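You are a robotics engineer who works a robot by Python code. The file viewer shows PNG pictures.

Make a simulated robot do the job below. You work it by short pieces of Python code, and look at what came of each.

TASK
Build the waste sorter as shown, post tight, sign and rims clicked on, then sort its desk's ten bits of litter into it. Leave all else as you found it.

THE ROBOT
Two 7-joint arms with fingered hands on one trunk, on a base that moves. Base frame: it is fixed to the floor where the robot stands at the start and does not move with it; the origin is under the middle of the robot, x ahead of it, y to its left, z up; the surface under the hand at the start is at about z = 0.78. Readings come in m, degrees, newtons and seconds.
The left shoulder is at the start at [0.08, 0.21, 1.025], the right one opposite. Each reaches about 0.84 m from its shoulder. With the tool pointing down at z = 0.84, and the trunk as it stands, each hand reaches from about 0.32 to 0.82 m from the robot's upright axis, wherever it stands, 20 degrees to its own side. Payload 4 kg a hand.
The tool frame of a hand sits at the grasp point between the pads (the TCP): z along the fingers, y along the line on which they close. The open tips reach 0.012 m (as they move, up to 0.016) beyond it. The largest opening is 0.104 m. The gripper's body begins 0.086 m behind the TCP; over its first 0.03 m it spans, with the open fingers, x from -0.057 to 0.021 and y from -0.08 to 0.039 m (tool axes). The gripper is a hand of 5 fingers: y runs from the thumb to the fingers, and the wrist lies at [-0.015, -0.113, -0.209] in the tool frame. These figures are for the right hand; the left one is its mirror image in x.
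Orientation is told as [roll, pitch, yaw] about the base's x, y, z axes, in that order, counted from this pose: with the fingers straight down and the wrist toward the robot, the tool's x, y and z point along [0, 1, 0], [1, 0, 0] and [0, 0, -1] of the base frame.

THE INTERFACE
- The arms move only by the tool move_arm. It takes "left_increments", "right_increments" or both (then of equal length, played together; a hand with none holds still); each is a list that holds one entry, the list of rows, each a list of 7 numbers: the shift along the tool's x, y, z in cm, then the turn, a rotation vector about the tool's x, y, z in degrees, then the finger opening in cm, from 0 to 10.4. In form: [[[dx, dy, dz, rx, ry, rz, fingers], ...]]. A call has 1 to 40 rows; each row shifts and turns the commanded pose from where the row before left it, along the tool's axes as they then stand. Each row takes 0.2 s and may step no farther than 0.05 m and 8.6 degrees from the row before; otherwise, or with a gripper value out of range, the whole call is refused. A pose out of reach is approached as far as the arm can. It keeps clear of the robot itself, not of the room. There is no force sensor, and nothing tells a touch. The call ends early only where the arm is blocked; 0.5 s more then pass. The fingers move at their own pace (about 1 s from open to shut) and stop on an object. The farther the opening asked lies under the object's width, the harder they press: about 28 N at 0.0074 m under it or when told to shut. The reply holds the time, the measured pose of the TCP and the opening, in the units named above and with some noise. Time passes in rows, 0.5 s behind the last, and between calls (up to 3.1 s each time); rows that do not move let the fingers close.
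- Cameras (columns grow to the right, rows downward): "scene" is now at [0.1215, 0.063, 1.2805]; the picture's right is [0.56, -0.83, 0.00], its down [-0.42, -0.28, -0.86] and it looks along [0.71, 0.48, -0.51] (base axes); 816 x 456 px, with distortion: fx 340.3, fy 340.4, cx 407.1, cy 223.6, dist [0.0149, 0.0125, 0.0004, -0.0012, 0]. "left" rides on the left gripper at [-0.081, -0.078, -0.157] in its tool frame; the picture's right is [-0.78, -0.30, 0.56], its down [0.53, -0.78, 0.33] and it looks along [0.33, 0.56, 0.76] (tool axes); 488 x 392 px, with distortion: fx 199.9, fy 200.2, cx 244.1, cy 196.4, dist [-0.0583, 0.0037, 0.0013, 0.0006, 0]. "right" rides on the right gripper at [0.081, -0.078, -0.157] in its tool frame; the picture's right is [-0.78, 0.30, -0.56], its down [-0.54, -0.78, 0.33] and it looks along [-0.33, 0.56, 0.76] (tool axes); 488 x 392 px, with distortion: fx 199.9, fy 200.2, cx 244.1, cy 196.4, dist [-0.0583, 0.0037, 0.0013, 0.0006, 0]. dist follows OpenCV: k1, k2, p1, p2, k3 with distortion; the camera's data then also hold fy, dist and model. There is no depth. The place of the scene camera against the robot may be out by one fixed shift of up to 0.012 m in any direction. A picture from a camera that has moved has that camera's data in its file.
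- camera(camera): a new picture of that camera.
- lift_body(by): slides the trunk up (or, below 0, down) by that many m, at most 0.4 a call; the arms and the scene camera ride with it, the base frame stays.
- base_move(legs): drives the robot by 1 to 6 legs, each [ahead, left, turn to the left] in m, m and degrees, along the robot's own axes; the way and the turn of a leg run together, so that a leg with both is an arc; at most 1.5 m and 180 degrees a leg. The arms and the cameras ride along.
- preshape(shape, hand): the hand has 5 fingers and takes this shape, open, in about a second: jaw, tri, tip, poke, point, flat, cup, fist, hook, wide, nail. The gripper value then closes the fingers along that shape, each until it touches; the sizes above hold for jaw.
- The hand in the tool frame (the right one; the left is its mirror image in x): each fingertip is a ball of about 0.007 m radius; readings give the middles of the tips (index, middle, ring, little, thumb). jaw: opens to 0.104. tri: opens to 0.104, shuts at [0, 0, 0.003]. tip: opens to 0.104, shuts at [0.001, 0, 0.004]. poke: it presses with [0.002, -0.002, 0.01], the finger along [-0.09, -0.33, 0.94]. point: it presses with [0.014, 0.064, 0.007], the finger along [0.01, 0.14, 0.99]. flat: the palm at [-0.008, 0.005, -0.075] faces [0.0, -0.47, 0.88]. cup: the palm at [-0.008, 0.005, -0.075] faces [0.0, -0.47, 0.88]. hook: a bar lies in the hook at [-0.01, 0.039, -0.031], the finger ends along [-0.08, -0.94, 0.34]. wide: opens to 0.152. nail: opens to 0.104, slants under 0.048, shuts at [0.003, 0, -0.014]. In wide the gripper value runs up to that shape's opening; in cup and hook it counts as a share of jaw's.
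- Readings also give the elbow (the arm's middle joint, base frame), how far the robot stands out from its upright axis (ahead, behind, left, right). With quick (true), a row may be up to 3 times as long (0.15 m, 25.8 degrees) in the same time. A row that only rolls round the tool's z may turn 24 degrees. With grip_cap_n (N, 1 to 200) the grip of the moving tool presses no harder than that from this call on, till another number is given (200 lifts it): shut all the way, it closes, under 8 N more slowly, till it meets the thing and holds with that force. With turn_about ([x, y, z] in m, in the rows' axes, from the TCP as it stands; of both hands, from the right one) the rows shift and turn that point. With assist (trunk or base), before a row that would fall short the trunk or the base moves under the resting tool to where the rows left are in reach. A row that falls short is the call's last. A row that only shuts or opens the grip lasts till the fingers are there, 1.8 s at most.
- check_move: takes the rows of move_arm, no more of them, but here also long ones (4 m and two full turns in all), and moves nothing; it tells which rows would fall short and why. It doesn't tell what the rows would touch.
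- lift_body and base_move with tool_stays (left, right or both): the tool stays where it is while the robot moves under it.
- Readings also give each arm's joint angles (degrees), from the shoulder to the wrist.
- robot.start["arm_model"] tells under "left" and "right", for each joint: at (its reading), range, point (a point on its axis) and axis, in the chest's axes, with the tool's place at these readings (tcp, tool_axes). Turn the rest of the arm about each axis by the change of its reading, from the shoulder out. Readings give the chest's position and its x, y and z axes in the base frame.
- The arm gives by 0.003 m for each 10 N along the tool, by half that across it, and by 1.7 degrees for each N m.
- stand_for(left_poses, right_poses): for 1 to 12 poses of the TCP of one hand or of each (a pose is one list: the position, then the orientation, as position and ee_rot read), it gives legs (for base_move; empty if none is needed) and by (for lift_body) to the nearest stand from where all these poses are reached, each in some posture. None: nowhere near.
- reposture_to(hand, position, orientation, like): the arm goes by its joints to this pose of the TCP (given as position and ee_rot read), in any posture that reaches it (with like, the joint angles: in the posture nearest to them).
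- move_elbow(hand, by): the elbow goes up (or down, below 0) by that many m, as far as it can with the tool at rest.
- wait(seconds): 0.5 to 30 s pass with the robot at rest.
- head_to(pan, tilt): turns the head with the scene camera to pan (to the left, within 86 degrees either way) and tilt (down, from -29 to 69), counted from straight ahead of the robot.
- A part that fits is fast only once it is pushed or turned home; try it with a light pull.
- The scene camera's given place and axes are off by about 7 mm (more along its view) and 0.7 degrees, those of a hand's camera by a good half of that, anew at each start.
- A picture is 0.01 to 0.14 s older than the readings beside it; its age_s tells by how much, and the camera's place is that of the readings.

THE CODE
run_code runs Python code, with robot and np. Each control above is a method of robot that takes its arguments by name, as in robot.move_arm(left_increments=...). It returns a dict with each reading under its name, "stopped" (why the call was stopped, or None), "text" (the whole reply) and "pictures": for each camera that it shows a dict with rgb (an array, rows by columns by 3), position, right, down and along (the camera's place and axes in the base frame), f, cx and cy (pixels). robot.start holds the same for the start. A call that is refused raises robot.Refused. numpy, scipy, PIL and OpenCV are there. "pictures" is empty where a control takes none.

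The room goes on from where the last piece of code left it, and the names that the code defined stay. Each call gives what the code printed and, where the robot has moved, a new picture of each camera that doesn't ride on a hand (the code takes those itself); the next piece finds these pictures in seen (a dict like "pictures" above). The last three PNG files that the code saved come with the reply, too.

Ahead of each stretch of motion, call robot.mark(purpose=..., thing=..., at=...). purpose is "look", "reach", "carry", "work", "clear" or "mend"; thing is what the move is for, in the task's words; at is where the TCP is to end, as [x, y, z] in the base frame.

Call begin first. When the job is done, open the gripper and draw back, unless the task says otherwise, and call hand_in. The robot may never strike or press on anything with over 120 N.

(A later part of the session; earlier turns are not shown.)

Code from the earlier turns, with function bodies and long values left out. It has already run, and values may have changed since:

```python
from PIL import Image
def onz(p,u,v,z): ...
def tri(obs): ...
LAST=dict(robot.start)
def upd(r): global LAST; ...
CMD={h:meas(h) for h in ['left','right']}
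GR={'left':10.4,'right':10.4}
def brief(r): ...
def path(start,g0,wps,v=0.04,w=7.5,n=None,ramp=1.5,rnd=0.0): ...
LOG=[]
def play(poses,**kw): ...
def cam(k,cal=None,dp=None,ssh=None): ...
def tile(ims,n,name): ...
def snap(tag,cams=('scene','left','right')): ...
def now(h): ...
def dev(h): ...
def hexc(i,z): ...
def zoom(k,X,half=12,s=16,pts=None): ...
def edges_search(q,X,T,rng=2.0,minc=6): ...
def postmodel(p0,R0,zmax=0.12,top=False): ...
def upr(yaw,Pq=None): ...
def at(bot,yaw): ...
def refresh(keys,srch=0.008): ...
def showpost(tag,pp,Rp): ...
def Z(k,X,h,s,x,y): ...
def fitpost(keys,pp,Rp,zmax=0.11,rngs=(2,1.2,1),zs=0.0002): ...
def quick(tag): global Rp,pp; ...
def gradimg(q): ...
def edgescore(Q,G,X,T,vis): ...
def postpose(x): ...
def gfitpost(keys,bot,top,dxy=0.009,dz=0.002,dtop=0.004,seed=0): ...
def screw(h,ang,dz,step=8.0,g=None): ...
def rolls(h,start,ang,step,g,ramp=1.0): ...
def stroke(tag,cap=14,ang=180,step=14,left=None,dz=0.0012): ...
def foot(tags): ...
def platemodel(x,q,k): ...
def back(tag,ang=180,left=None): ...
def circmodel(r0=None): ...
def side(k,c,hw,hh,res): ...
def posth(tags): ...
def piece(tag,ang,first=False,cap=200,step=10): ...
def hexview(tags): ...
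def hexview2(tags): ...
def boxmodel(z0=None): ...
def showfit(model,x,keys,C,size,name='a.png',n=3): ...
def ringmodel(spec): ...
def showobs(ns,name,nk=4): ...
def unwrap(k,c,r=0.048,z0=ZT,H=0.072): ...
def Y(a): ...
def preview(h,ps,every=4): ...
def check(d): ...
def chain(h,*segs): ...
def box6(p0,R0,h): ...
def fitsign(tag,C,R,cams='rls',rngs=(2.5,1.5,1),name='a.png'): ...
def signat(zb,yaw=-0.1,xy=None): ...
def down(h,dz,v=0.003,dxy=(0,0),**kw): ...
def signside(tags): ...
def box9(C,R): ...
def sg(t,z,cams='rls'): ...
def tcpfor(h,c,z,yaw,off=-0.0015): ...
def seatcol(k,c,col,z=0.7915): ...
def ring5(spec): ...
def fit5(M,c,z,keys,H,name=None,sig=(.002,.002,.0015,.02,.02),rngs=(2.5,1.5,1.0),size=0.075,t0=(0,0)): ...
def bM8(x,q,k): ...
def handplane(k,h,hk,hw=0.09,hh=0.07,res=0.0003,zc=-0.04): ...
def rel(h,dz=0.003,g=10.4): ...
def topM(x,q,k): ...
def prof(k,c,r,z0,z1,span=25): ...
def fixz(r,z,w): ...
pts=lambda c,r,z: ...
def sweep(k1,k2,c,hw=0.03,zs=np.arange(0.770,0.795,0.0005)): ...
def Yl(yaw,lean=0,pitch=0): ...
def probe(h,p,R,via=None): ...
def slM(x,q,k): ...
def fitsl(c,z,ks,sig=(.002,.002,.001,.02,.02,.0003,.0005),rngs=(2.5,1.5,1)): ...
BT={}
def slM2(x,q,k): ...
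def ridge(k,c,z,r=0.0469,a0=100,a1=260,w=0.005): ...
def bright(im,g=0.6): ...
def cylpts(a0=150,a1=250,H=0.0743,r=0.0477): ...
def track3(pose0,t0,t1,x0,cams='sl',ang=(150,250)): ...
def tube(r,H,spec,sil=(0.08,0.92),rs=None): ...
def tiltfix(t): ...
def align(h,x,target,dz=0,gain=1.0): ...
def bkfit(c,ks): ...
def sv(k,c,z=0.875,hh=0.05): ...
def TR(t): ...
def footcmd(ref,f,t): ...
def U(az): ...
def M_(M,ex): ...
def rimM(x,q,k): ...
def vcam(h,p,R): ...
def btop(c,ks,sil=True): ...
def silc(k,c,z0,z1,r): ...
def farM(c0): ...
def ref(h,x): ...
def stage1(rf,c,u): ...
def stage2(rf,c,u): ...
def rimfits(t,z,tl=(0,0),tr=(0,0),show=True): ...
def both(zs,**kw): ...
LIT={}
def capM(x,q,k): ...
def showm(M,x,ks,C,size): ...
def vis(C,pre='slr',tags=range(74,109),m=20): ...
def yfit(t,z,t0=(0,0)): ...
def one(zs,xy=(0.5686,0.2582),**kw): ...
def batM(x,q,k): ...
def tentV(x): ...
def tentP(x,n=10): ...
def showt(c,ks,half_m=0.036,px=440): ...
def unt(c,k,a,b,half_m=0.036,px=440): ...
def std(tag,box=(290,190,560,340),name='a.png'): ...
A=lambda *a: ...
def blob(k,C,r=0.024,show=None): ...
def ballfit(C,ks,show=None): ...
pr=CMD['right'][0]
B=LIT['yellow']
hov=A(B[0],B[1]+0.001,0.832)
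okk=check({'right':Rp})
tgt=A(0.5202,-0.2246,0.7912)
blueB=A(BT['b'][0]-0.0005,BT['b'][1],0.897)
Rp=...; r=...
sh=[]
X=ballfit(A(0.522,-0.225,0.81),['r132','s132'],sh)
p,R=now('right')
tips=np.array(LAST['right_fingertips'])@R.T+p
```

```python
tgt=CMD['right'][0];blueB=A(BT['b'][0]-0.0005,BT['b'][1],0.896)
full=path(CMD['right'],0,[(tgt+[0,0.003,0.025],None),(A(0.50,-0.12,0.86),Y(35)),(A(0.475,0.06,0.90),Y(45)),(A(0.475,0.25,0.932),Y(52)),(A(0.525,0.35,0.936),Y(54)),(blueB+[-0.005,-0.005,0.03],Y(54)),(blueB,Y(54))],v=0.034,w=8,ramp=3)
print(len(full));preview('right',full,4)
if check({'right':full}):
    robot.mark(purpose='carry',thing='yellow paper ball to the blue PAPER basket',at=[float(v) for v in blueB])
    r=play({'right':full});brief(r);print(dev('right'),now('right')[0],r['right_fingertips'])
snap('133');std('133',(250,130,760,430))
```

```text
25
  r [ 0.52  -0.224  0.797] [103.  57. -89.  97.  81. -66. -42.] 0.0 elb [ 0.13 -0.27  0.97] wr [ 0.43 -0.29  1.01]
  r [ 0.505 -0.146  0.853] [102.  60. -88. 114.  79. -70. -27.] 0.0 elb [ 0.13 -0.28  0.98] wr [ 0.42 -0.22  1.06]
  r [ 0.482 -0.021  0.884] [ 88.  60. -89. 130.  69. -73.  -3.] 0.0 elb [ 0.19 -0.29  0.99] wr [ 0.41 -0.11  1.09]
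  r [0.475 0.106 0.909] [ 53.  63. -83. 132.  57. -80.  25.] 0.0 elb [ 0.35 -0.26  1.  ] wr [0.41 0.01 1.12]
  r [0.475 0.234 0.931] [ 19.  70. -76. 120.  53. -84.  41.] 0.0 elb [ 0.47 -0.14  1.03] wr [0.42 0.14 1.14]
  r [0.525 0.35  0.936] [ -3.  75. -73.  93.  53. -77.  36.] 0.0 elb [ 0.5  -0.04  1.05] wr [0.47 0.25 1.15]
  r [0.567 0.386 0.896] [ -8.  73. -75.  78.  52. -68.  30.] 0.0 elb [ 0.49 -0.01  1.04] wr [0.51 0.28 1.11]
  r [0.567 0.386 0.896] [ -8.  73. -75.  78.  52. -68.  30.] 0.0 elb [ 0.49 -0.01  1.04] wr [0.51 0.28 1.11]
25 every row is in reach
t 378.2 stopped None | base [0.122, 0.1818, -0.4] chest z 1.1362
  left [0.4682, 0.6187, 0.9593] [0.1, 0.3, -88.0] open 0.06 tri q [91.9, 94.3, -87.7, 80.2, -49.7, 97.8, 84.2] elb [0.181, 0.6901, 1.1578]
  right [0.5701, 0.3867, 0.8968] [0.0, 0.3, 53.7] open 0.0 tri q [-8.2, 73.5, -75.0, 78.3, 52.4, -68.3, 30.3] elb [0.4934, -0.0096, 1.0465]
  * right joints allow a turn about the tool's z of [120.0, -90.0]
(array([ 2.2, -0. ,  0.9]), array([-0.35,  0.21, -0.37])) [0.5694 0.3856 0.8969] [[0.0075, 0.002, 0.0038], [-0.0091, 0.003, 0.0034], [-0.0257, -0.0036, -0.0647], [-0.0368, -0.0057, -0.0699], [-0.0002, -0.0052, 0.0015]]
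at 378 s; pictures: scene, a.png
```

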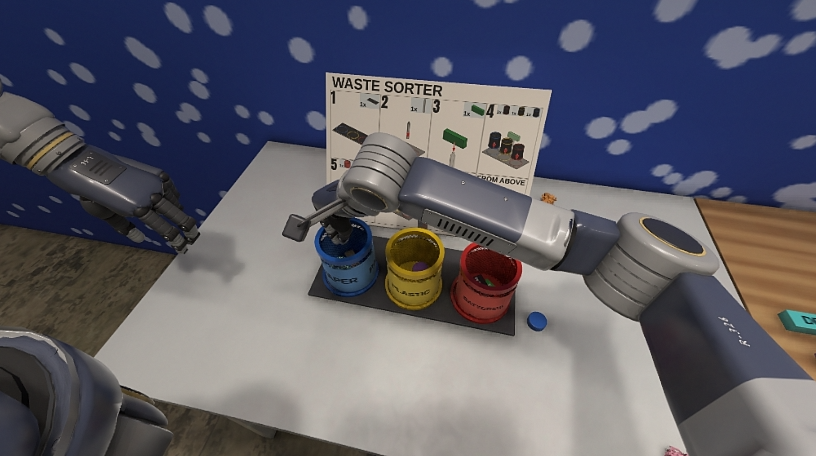

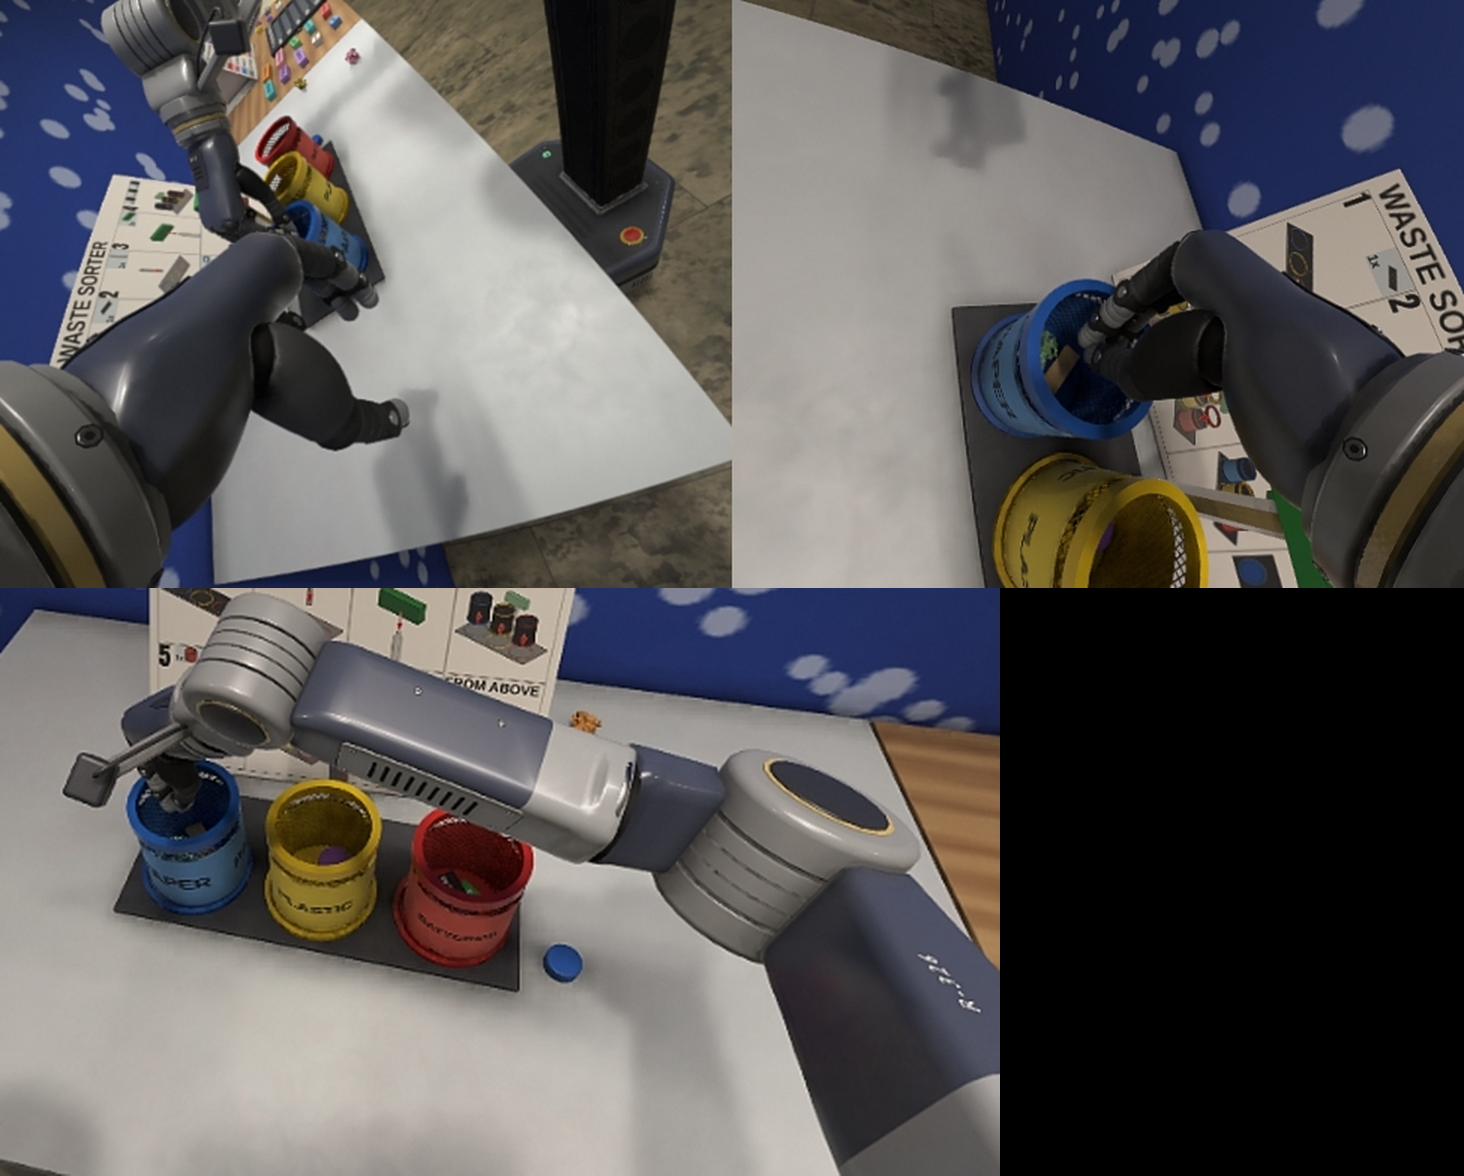

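```python
B=LIT['yellow']
tile([zoom('l130',B,20,20,np.array([B])),zoom('l133',B,20,20,np.array([B]))],2,'a.png')
for k in ('l130','l133'):
    o,d,*_=blob(k,B);print(k,o+d*(0.7945-o[2])/d[2])
```

```text
l130 [ 0.5291 -0.3215  0.7945]
l133 [ 0.5381 -0.3329  0.7945]
at 378 s; pictures: a.png
```

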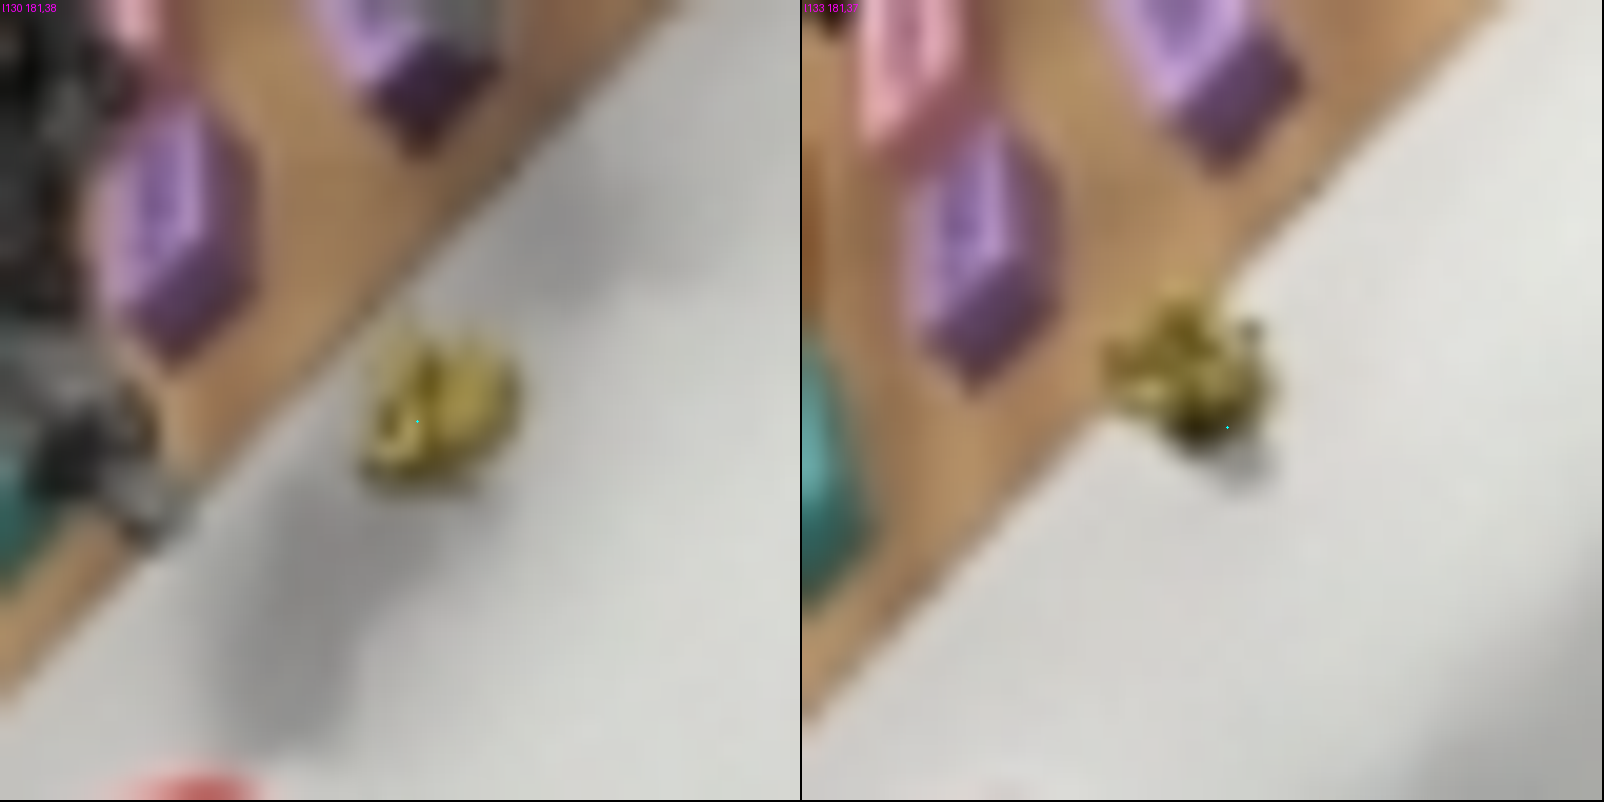

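```python
a=onz(cam('l130'),202.5,57.75,0.7945);b=onz(cam('l133'),199.9,55.25,0.7945);print(a,b,b-a)
B2=A(0.519,-0.225,0.7945)+(b-a);print(B2)
pr=CMD['right'][0]
hov=A(B2[0],B2[1]+0.004,0.84)
Rp=chain('right',([(pr+[-0.002,-0.003,0.034],Y(52),1),(A(0.535,0.29,0.942),Y(48),3),(A(0.525,0.08,0.94),Y(40),6),(hov+[0,0.06,0.05],Y(22),6.5),(hov,Y(18),6.5)],dict(v=0.044,w=8,ramp=2)))
preview('right',Rp,3);okk=check({'right':Rp})
```

```text
[ 0.5135 -0.2243  0.7945] [ 0.5233 -0.2625  0.7945] [ 0.0097 -0.0383  0.    ]
[ 0.5287 -0.2633  0.7945]
  r [0.567 0.385 0.906] [ -8.  74. -75.  79.  53. -69.  31.] 0.0 elb [ 0.49 -0.01  1.05] wr [0.51 0.29 1.12]
  r [0.536 0.299 0.942] [  6.  74. -73. 100.  53. -80.  39.] 0.0 elb [ 0.49 -0.08  1.05] wr [0.47 0.2  1.15]
  r [0.527 0.174 0.941] [ 31.  70. -73. 118.  57. -83.  35.] 0.0 elb [ 0.44 -0.19  1.03] wr [0.46 0.09 1.15]
  r [0.525 0.049 0.939] [ 59.  65. -72. 125.  65. -83.  19.] 0.0 elb [ 0.33 -0.27  1.  ] wr [ 0.45 -0.03  1.15]
  r [ 0.527 -0.074  0.924] [ 83.  60. -72. 121.  72. -82.  -2.] 0.0 elb [ 0.22 -0.29  0.98] wr [ 0.44 -0.14  1.13]
  r [ 0.529 -0.195  0.892] [ 96.  57. -72. 108.  75. -80. -20.] 0.0 elb [ 0.16 -0.27  0.97] wr [ 0.43 -0.25  1.1 ]
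  r [ 0.529 -0.259  0.84 ] [100.  53. -75.  97.  73. -75. -31.] 0.0 elb [ 0.15 -0.26  0.95] wr [ 0.43 -0.31  1.05]
  r [ 0.529 -0.259  0.84 ] [100.  53. -75.  97.  73. -75. -31.] 0.0 elb [ 0.15 -0.26  0.95] wr [ 0.43 -0.31  1.05]
19 every row is in reach
at 378 s; pictures: scene
```

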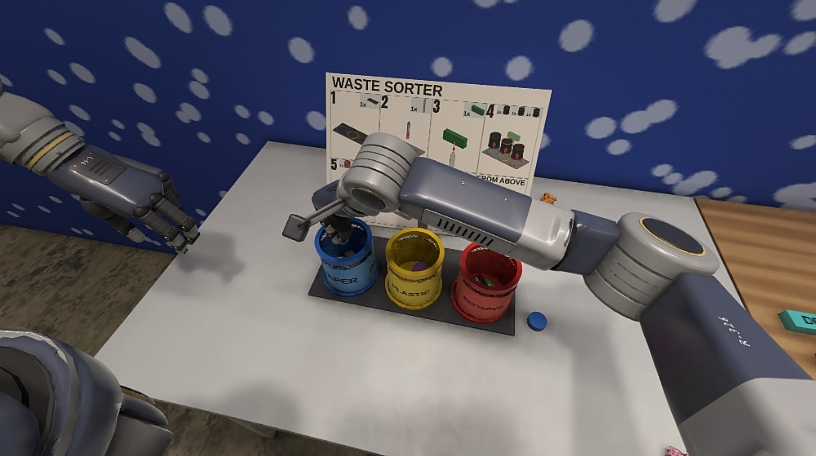

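```python
robot.mark(purpose='mend',thing='yellow paper ball that slipped out of the hand',at=[float(B2[0]),float(B2[1]),0.798])
r=play({'right':Rp});brief(r);print(dev('right'),now('right')[0])
snap('134');std('134',(450,230,816,456))
tile([zoom('r134',B2,36,11,np.array([B2])),zoom('s134',B2,36,11,np.array([B2]))],2,'b.png')
```

```text
t 382.4 stopped None | base [0.122, 0.1818, -0.4] chest z 1.1351
  left [0.4674, 0.6183, 0.9601] [0.1, 0.4, -88.0] open 0.06 tri q [91.6, 94.3, -87.7, 79.8, -49.7, 97.9, 84.1] elb [0.1794, 0.691, 1.1576]
  right [0.5262, -0.2586, 0.8414] [0.0, 0.1, 17.7] open 0.0648 tri q [100.1, 53.0, -74.1, 97.8, 72.5, -75.4, -30.8] elb [0.1439, -0.2591, 0.9509]
  * right joints allow a turn about the tool's z of [100.0, -160.0]
(array([-1.4,  0.4,  0.8]), array([-0.  ,  0.18, -0.28])) [ 0.5273 -0.2588  0.8408]
at 382 s; pictures: scene, a.png, b.png
```

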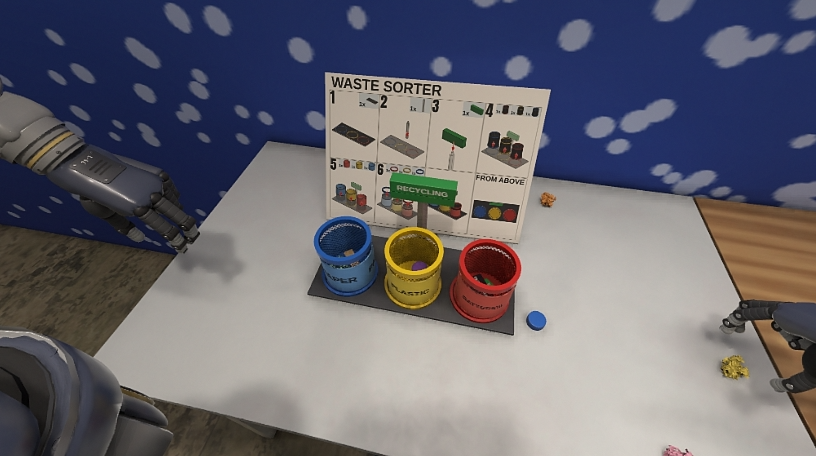

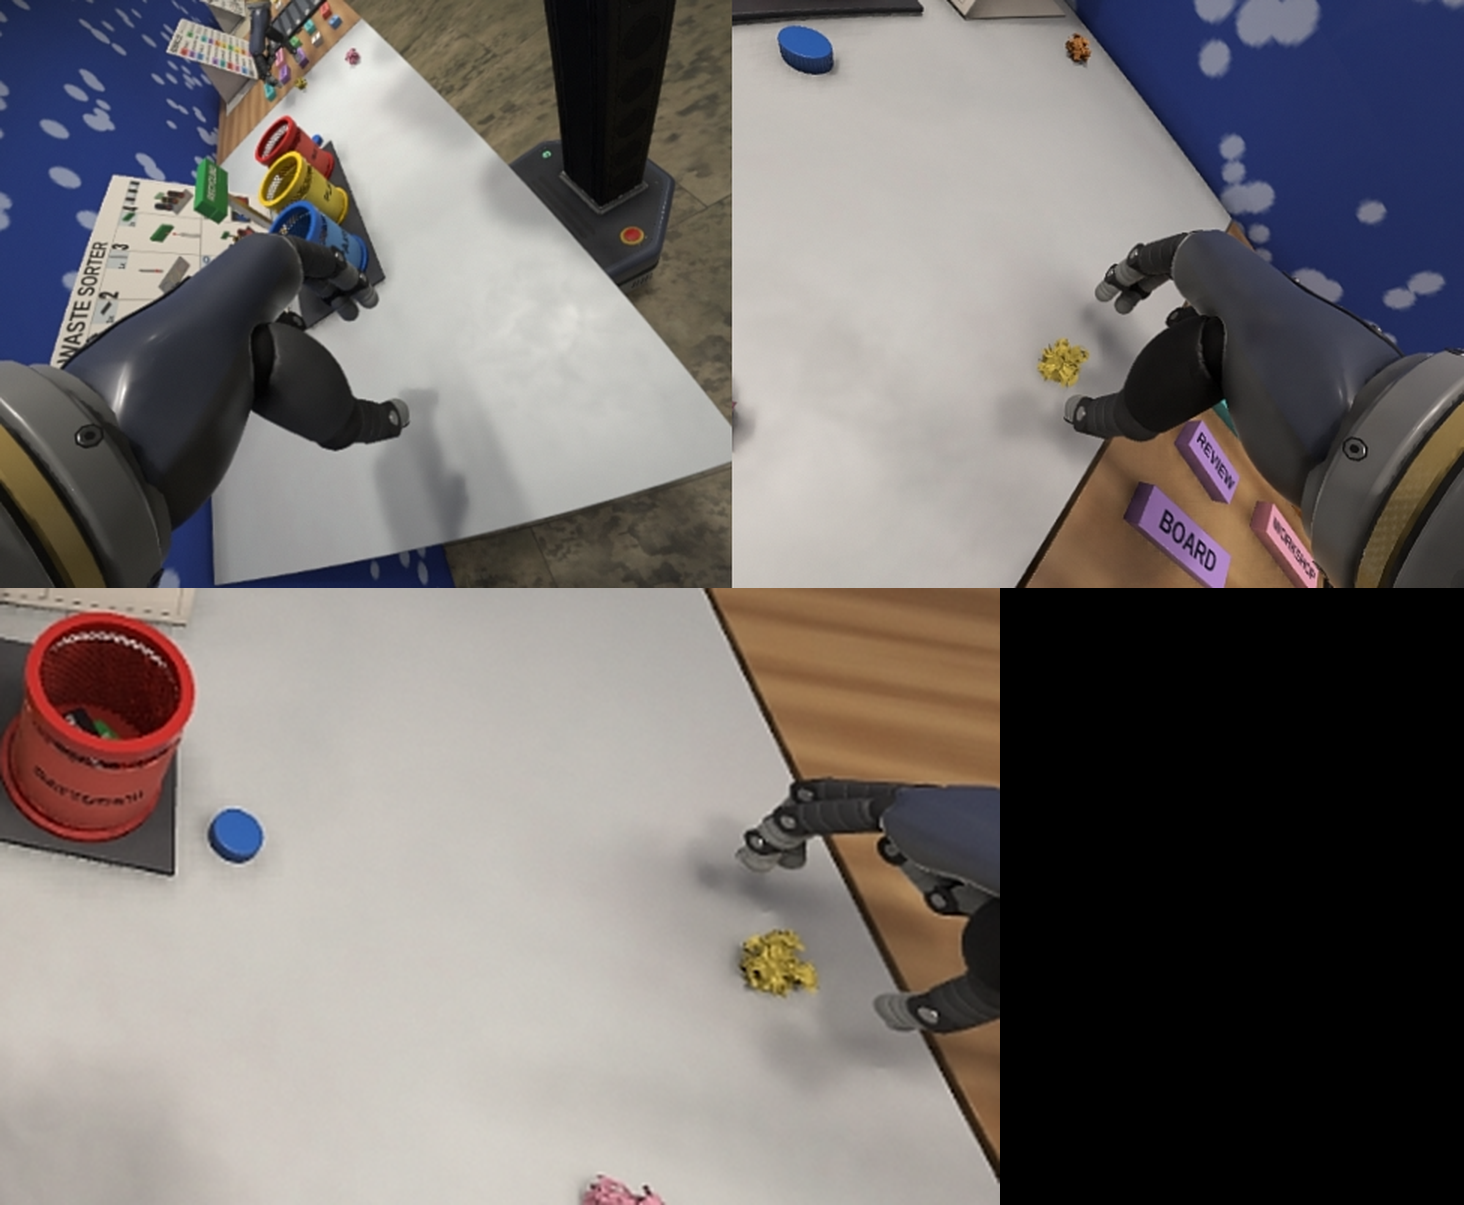

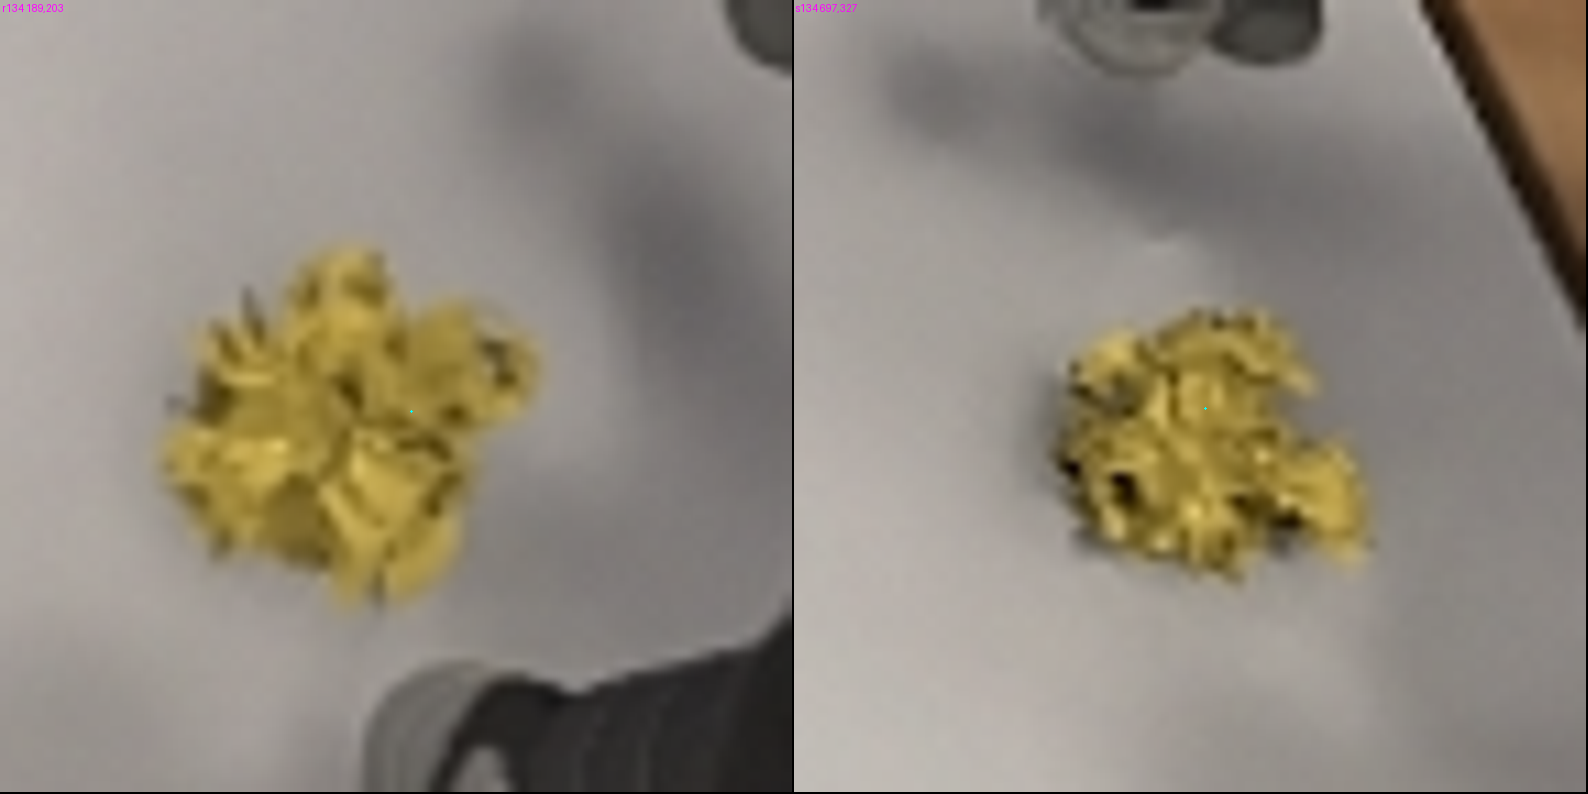

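```python
refresh(['s134'])
o1=(cam('r134'),189+345/11-.5,203+430/11-.5);o2=(cam('s134'),697+(1200-794)/11-.5,327+450/11-.5)
print(tri([o1,o2]),onz(*o1,0.795),onz(*o2,0.795))
sh=[];X=ballfit(A(0.523,-0.260,0.795),['r134','s134'],sh);tile(sh,2,'b.png')
```

```text
s134 18 [-0.1  0.1 -0.1] [-0.   -0.01 -0.  ] | 
(array([ 0.5212, -0.2586,  0.7964]), [0.00014331502542710558, 0.00014331502542703833]) [ 0.5217 -0.2589  0.795 ] [ 0.522  -0.2597  0.795 ]
   r134 res 0.0 r 18.2  horiz width 37.3 (dir 60) other 40.9
   s134 res 0.2 r 16.2  horiz width 32.8 (dir 31) other 35.7
[ 0.5203 -0.2577  0.7991]
at 382 s; pictures: b.png
```

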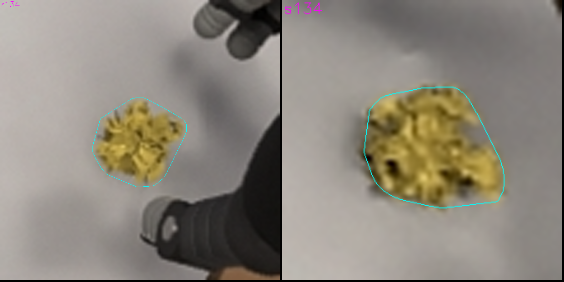

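```python
tgt=A(0.5222,-0.2584,0.798)
robot.mark(purpose='mend',thing='yellow paper ball that slipped out of the hand',at=[0.521,-0.258,0.80])
Rp=chain('right',([(A(tgt[0],tgt[1],0.818),None,6.0),(tgt,None,5.0)],dict(v=0.013,ramp=1.2)),2.2)
r=play({'right':Rp},grip_cap_n=5);print(r['t'],r['stopped'],r['right_opening'],now('right')[0],r['right_fingertips']);snap('135')
def inhand(tag,name='b.png'):
    p,R=now('right');tips=np.array(LAST['right_fingertips'])@R.T+p
    tile([zoom('r'+tag,p,45,9,np.vstack([tips,p])),zoom('s'+tag,p,45,9,np.vstack([tips,p]))],2,name)
inhand('135')
```

```text
384.9 None 0.0204 [ 0.5216 -0.2589  0.8   ] [[0.0092, 0.0166, 0.0038], [-0.0093, 0.0165, 0.0023], [-0.0253, -0.0063, -0.0565], [-0.0361, -0.008, -0.0629], [-0.0001, -0.0159, 0.0022]]
at 385 s; pictures: scene, b.png
```

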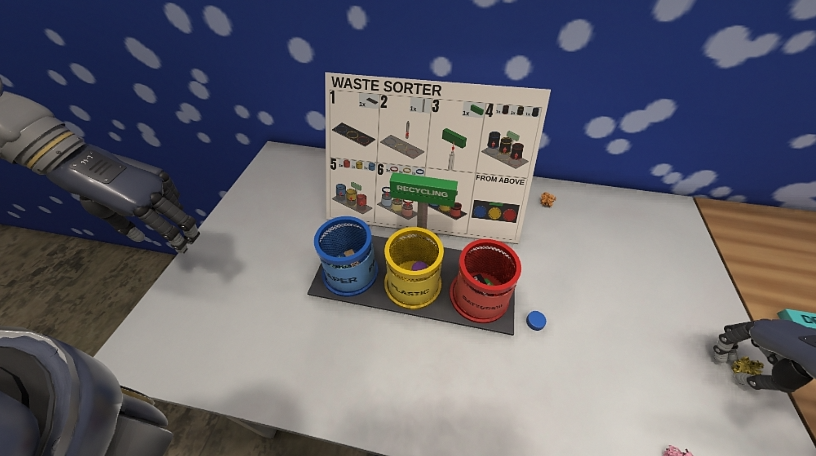

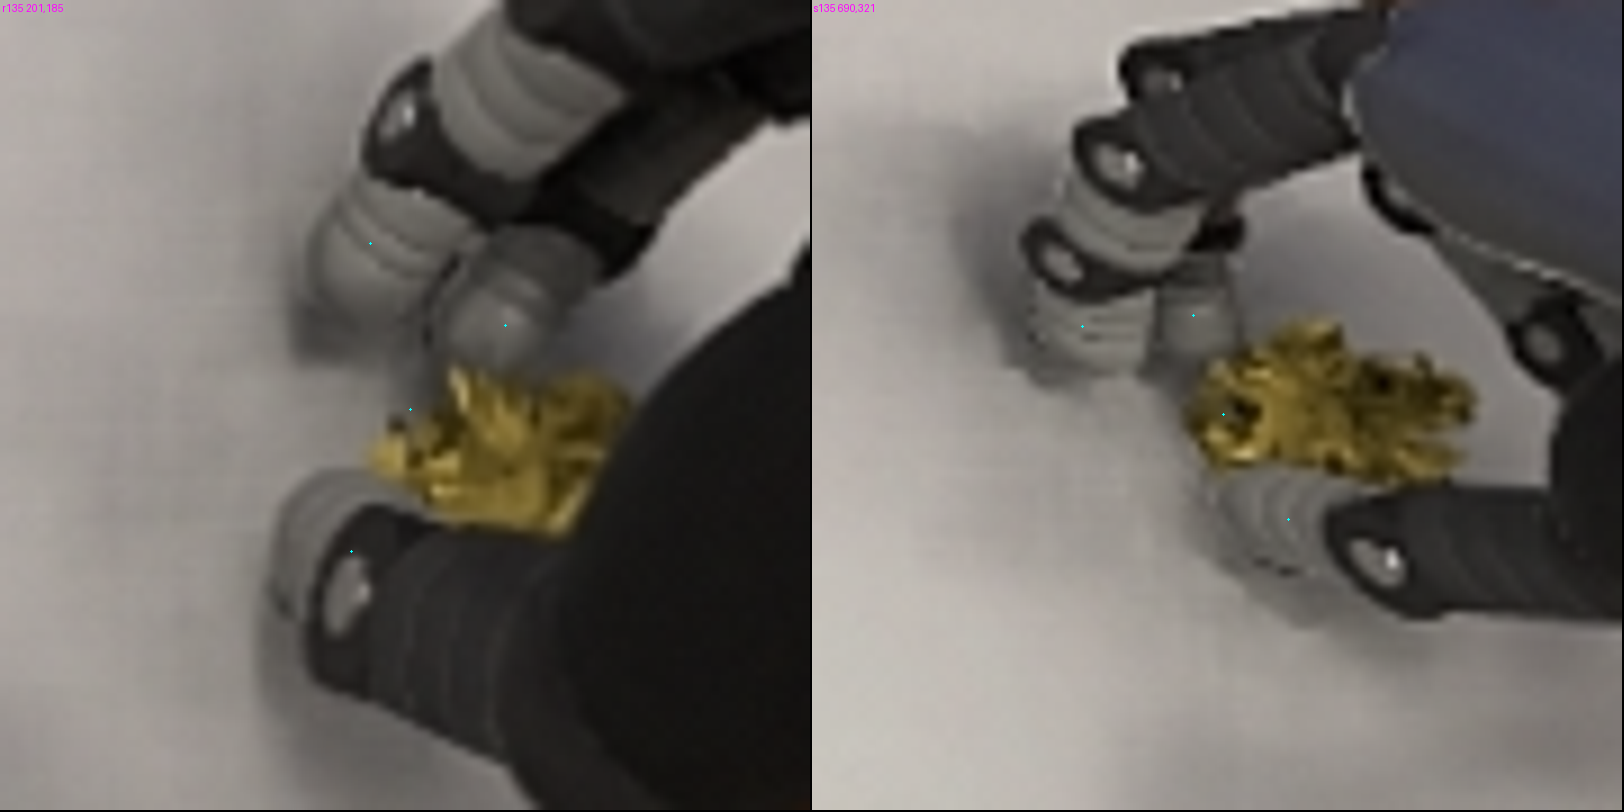

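```python
o1=(cam('r135'),201+545/9-.5,185+510/9-.5);o2=(cam('s135'),690+518/9-.5,321+420/9-.5)
print(tri([o1,o2]),onz(*o1,0.795),onz(*o2,0.795))
p,R=now('right');print(R.T@(onz(*o2,0.795)-p))
B=A(0.519,-0.225,0.7945);B3=A(0.521,-0.258,0.797)
def zz(k,X,hm=0.03,px=440):
    q=cam(k);h=int(hm/np.linalg.norm(X-q['position'])*q['f']*1.15);return np.array(Image.fromarray(zoom(k,X,h,max(1,px//(2*h)),np.array([X]))).resize((px,px)))
tile([zz('r119',B),zz('r118',B),zz('r130',B),zz('r127',B),zz('r134',B3),zz('s134',B3),zz('r130',LIT['pink']+[0.006,0,0],0.045),zz('l124',LIT['green'])],4,'a.png')
for r_ in LOG[-12:]: print(r_['t'],r_['left_opening'],r_['right_opening'])
```

```text
(array([ 0.5274, -0.2791,  0.7964]), [0.0009013562424921674, 0.0009013562424922397]) [ 0.5294 -0.2804  0.795 ] [ 0.5272 -0.2795  0.795 ]
[-0.0213 -0.0009  0.005 ]
336.2 0.0182 0.0605
341.9 0.0296 0.0379
345.6 0.0255 0.0376
350.7 0.06 0.0374
356.4 0.06 0.0605
359.4 0.06 0.0396
363.6 0.06 0.0396
368.6 0.06 0.0982
372.6 0.06 0.0081
378.2 0.06 0.0
382.4 0.06 0.0648
384.9 0.06 0.0204
at 385 s; pictures: a.png
```

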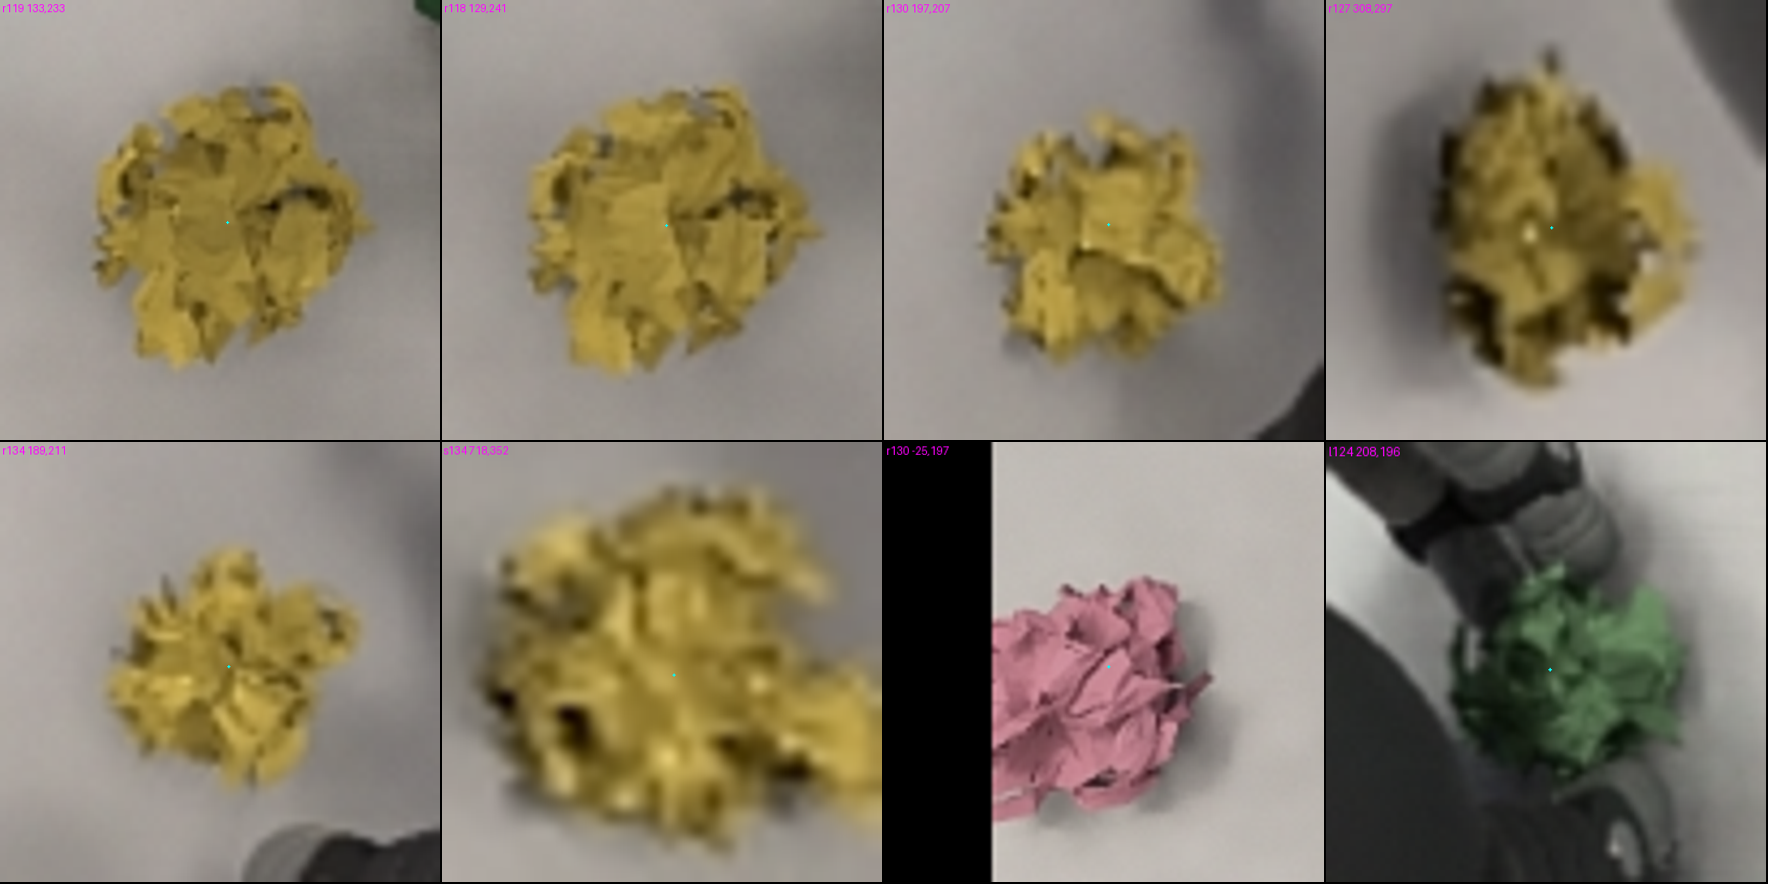

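```python
tgt=A(0.5282,-0.2792,0.7958)
robot.mark(purpose='mend',thing='yellow paper ball pushed out of the grip',at=[0.5275,-0.2795,0.7975])
Rp=chain('right',6.6,([(tgt,None,6.6)],dict(v=0.01,ramp=1.0)))
r=play({'right':Rp});print(r['t'],r['stopped'],r['right_opening'],now('right')[0],r['right_fingertips']);snap('136')
inhand('136')
sh=[];X=ballfit(A(0.527,-0.279,0.795),['r136','s136'],sh);tile(sh,2,'a.png');p,R=now('right');print(R.T@(X-p))
```

```text
386.9 None 0.0654 [ 0.5285 -0.2783  0.799 ] [[0.009, 0.0393, 0.0046], [-0.0089, 0.0401, 0.0045], [-0.0254, -0.0071, -0.0555], [-0.0361, -0.0079, -0.0621], [0.0005, -0.0412, 0.0025]]
   r136 res 0.0 r 17.7  horiz width 35.1 (dir 63) other 36.3
   s136 res 0.7 r 16.7  horiz width 34.8 (dir 31) other 37.4
[ 0.5267 -0.2737  0.799 ]
[ 0.0049 -0.0003 -0.    ]
at 387 s; pictures: scene, b.png, a.png
```

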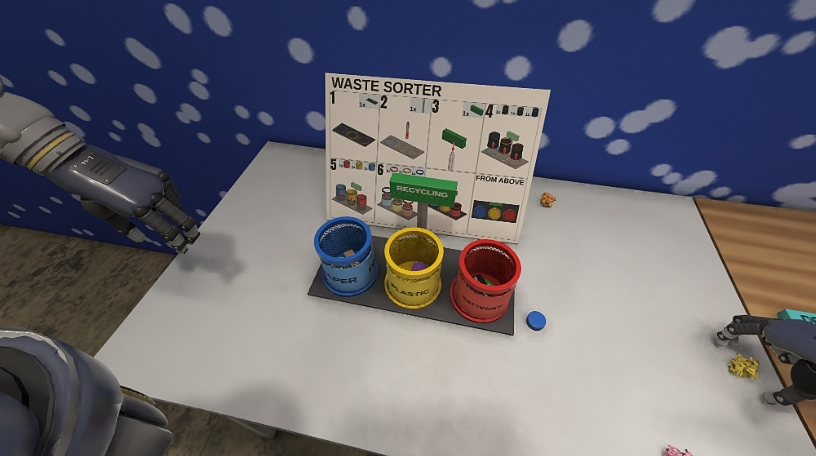

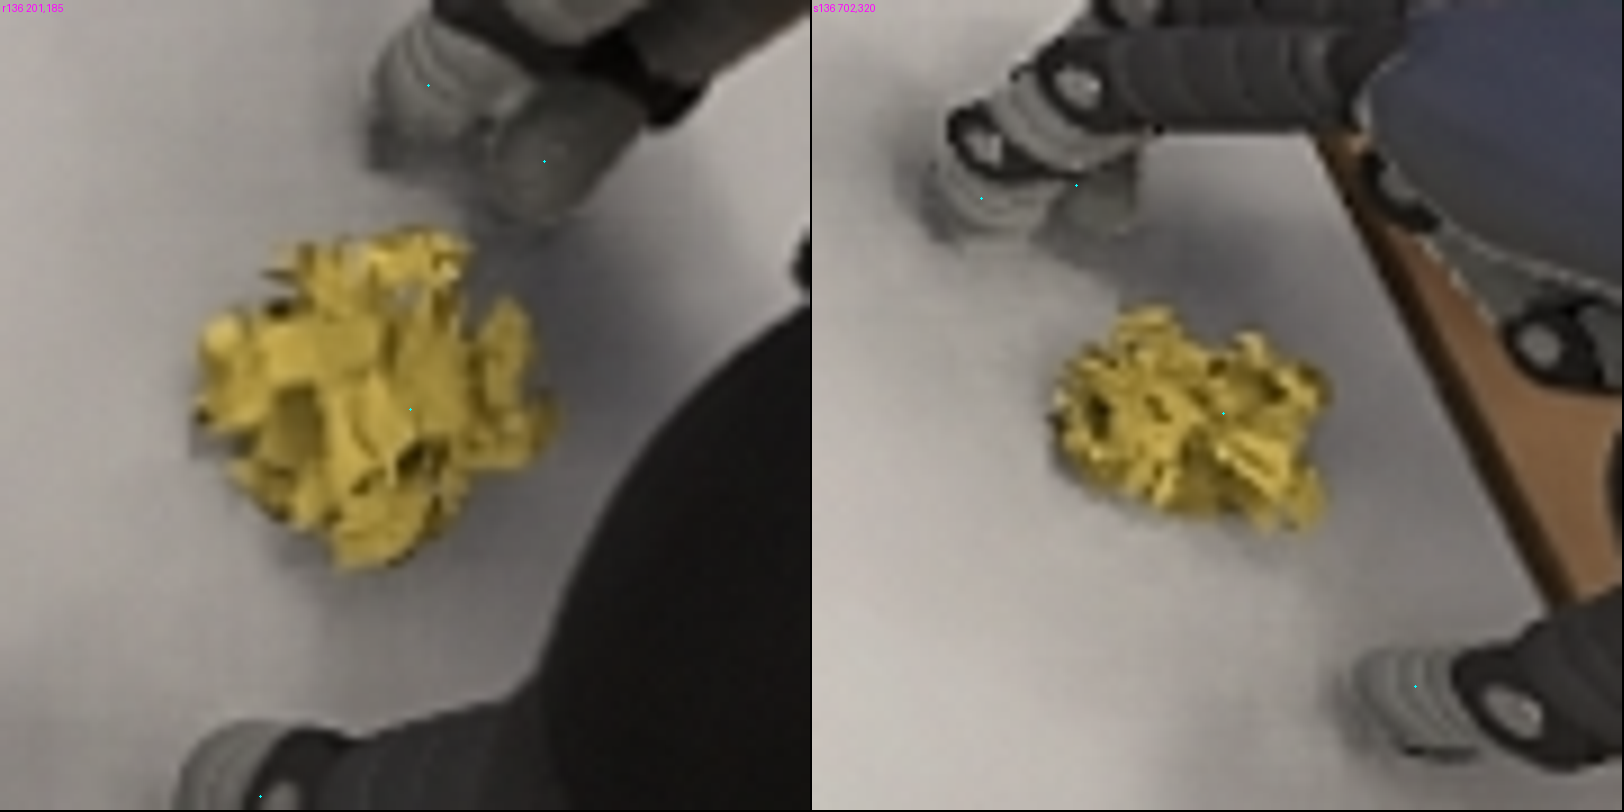

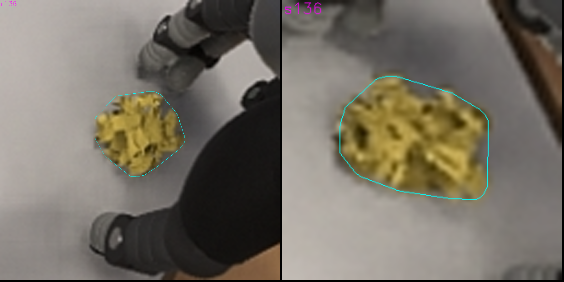

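```python
refresh(['s130','s136'])
ballfit(A(0.519,-0.225,0.795),['r130','s130'])
for k in('r136','s136'):
    o,d,*_=blob(k,A(0.527,-0.277,0.795));Xk=o+d*(0.795-o[2])/d[2];p,R=now('right');print(k,Xk,R.T@(Xk-p))
R=CMD['right'][1];tgt=CMD['right'][0]+R@A(0.0022,0.0012,0.0012)
Rp=chain('right',([(tgt,None,4.2)],dict(n=2)),3.8,3.4,3.0)
r=play({'right':Rp},grip_cap_n=2);print(r['t'],r['stopped'],r['right_opening'],now('right')[0],r['right_fingertips']);snap('137')
inhand('137')
```

```text
s130 19 [-0.1  0.1 -0.1] [-0. -0. -0.] | s136 19 [-0.1  0.1 -0. ] [-0. -0. -0.] | 
   r130 res 0.1 r 19.9  horiz width 40.5 (dir 73) other 38.1
   s130 res 0.8 r 17.2  horiz width 36.9 (dir 33) other 34.0
[ 0.5195 -0.2271  0.7904]
r136 [ 0.5294 -0.2749  0.795 ] [0.0029 0.0018 0.004 ]
s136 [ 0.5279 -0.2765  0.795 ] [0.0019 0.     0.004 ]
388.9 None 0.0294 [ 0.5287 -0.2768  0.7976] [[0.0087, 0.0219, 0.0041], [-0.0092, 0.0233, 0.0041], [-0.0253, -0.0067, -0.0547], [-0.0361, -0.0079, -0.0621], [-0.0003, -0.022, 0.0025]]
at 389 s; pictures: scene, b.png
```

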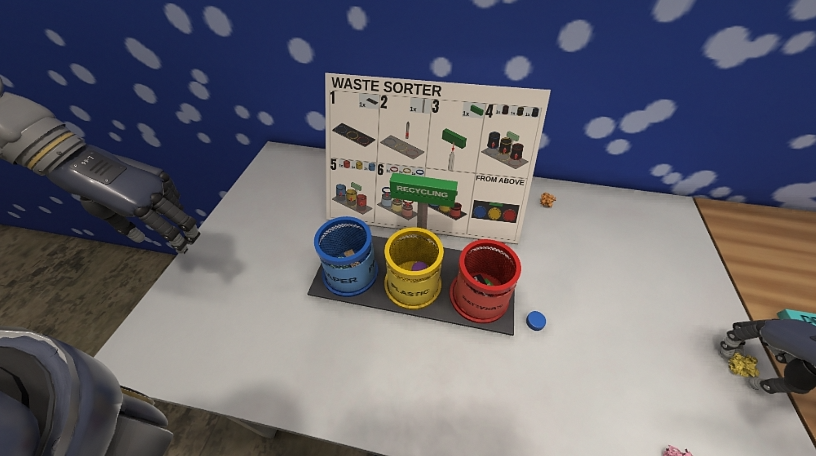

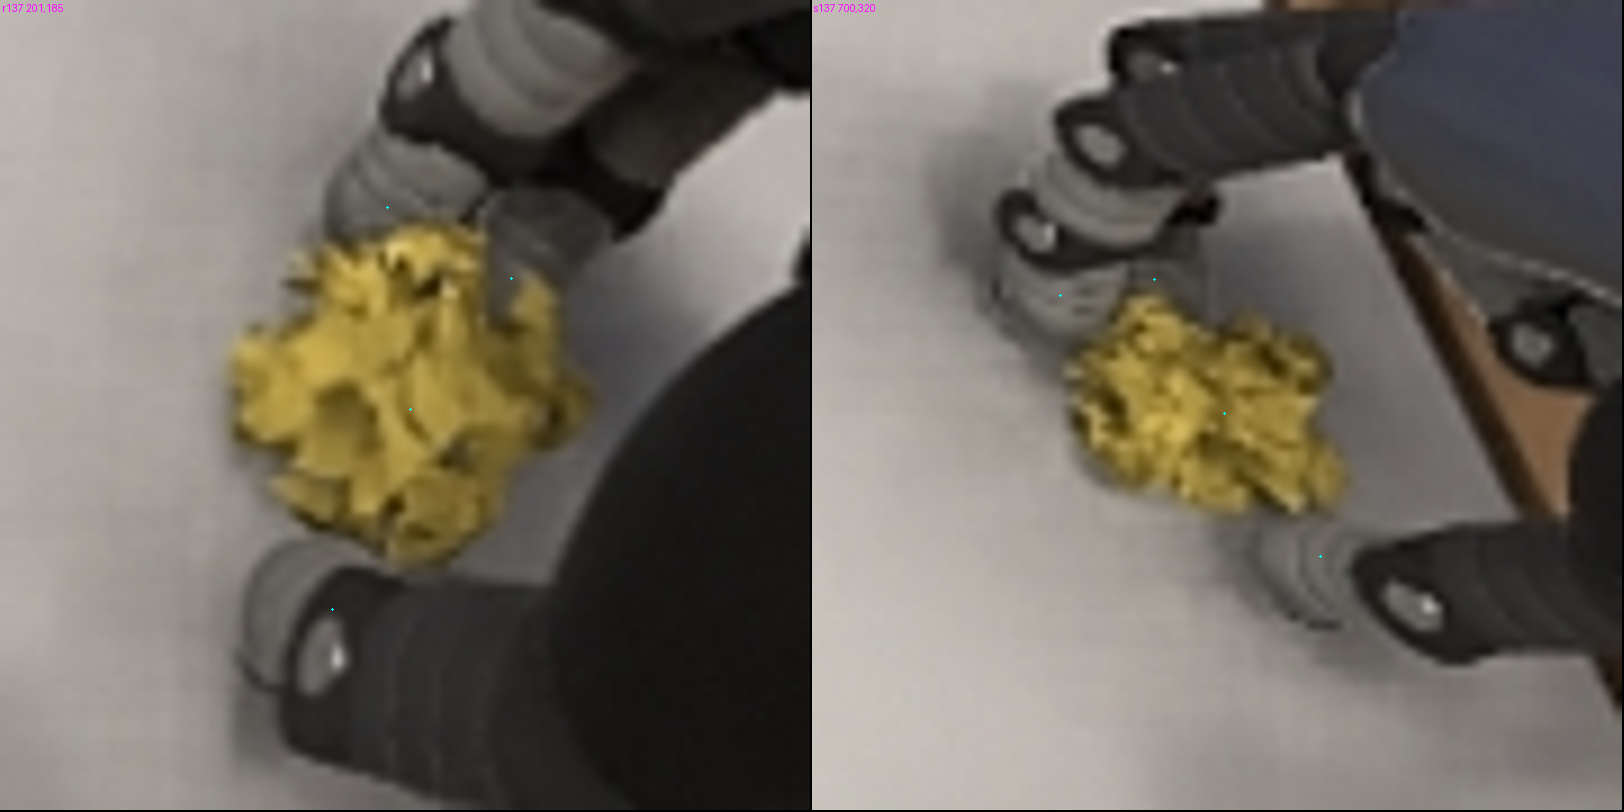

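```python
Rp=chain('right',2.65,2.3,1.95)
r=play({'right':Rp},grip_cap_n=2);print(r['t'],r['stopped'],r['right_opening'],now('right')[0],r['right_fingertips']);snap('138')
inhand('138')
```

```text
390.1 None 0.026 [ 0.5287 -0.2768  0.7976] [[0.0092, 0.019, 0.0038], [-0.0082, 0.0199, 0.0029], [-0.0249, -0.0061, -0.059], [-0.0354, -0.0076, -0.0652], [0.0012, -0.0202, 0.0034]]
at 390 s; pictures: scene, b.png
```

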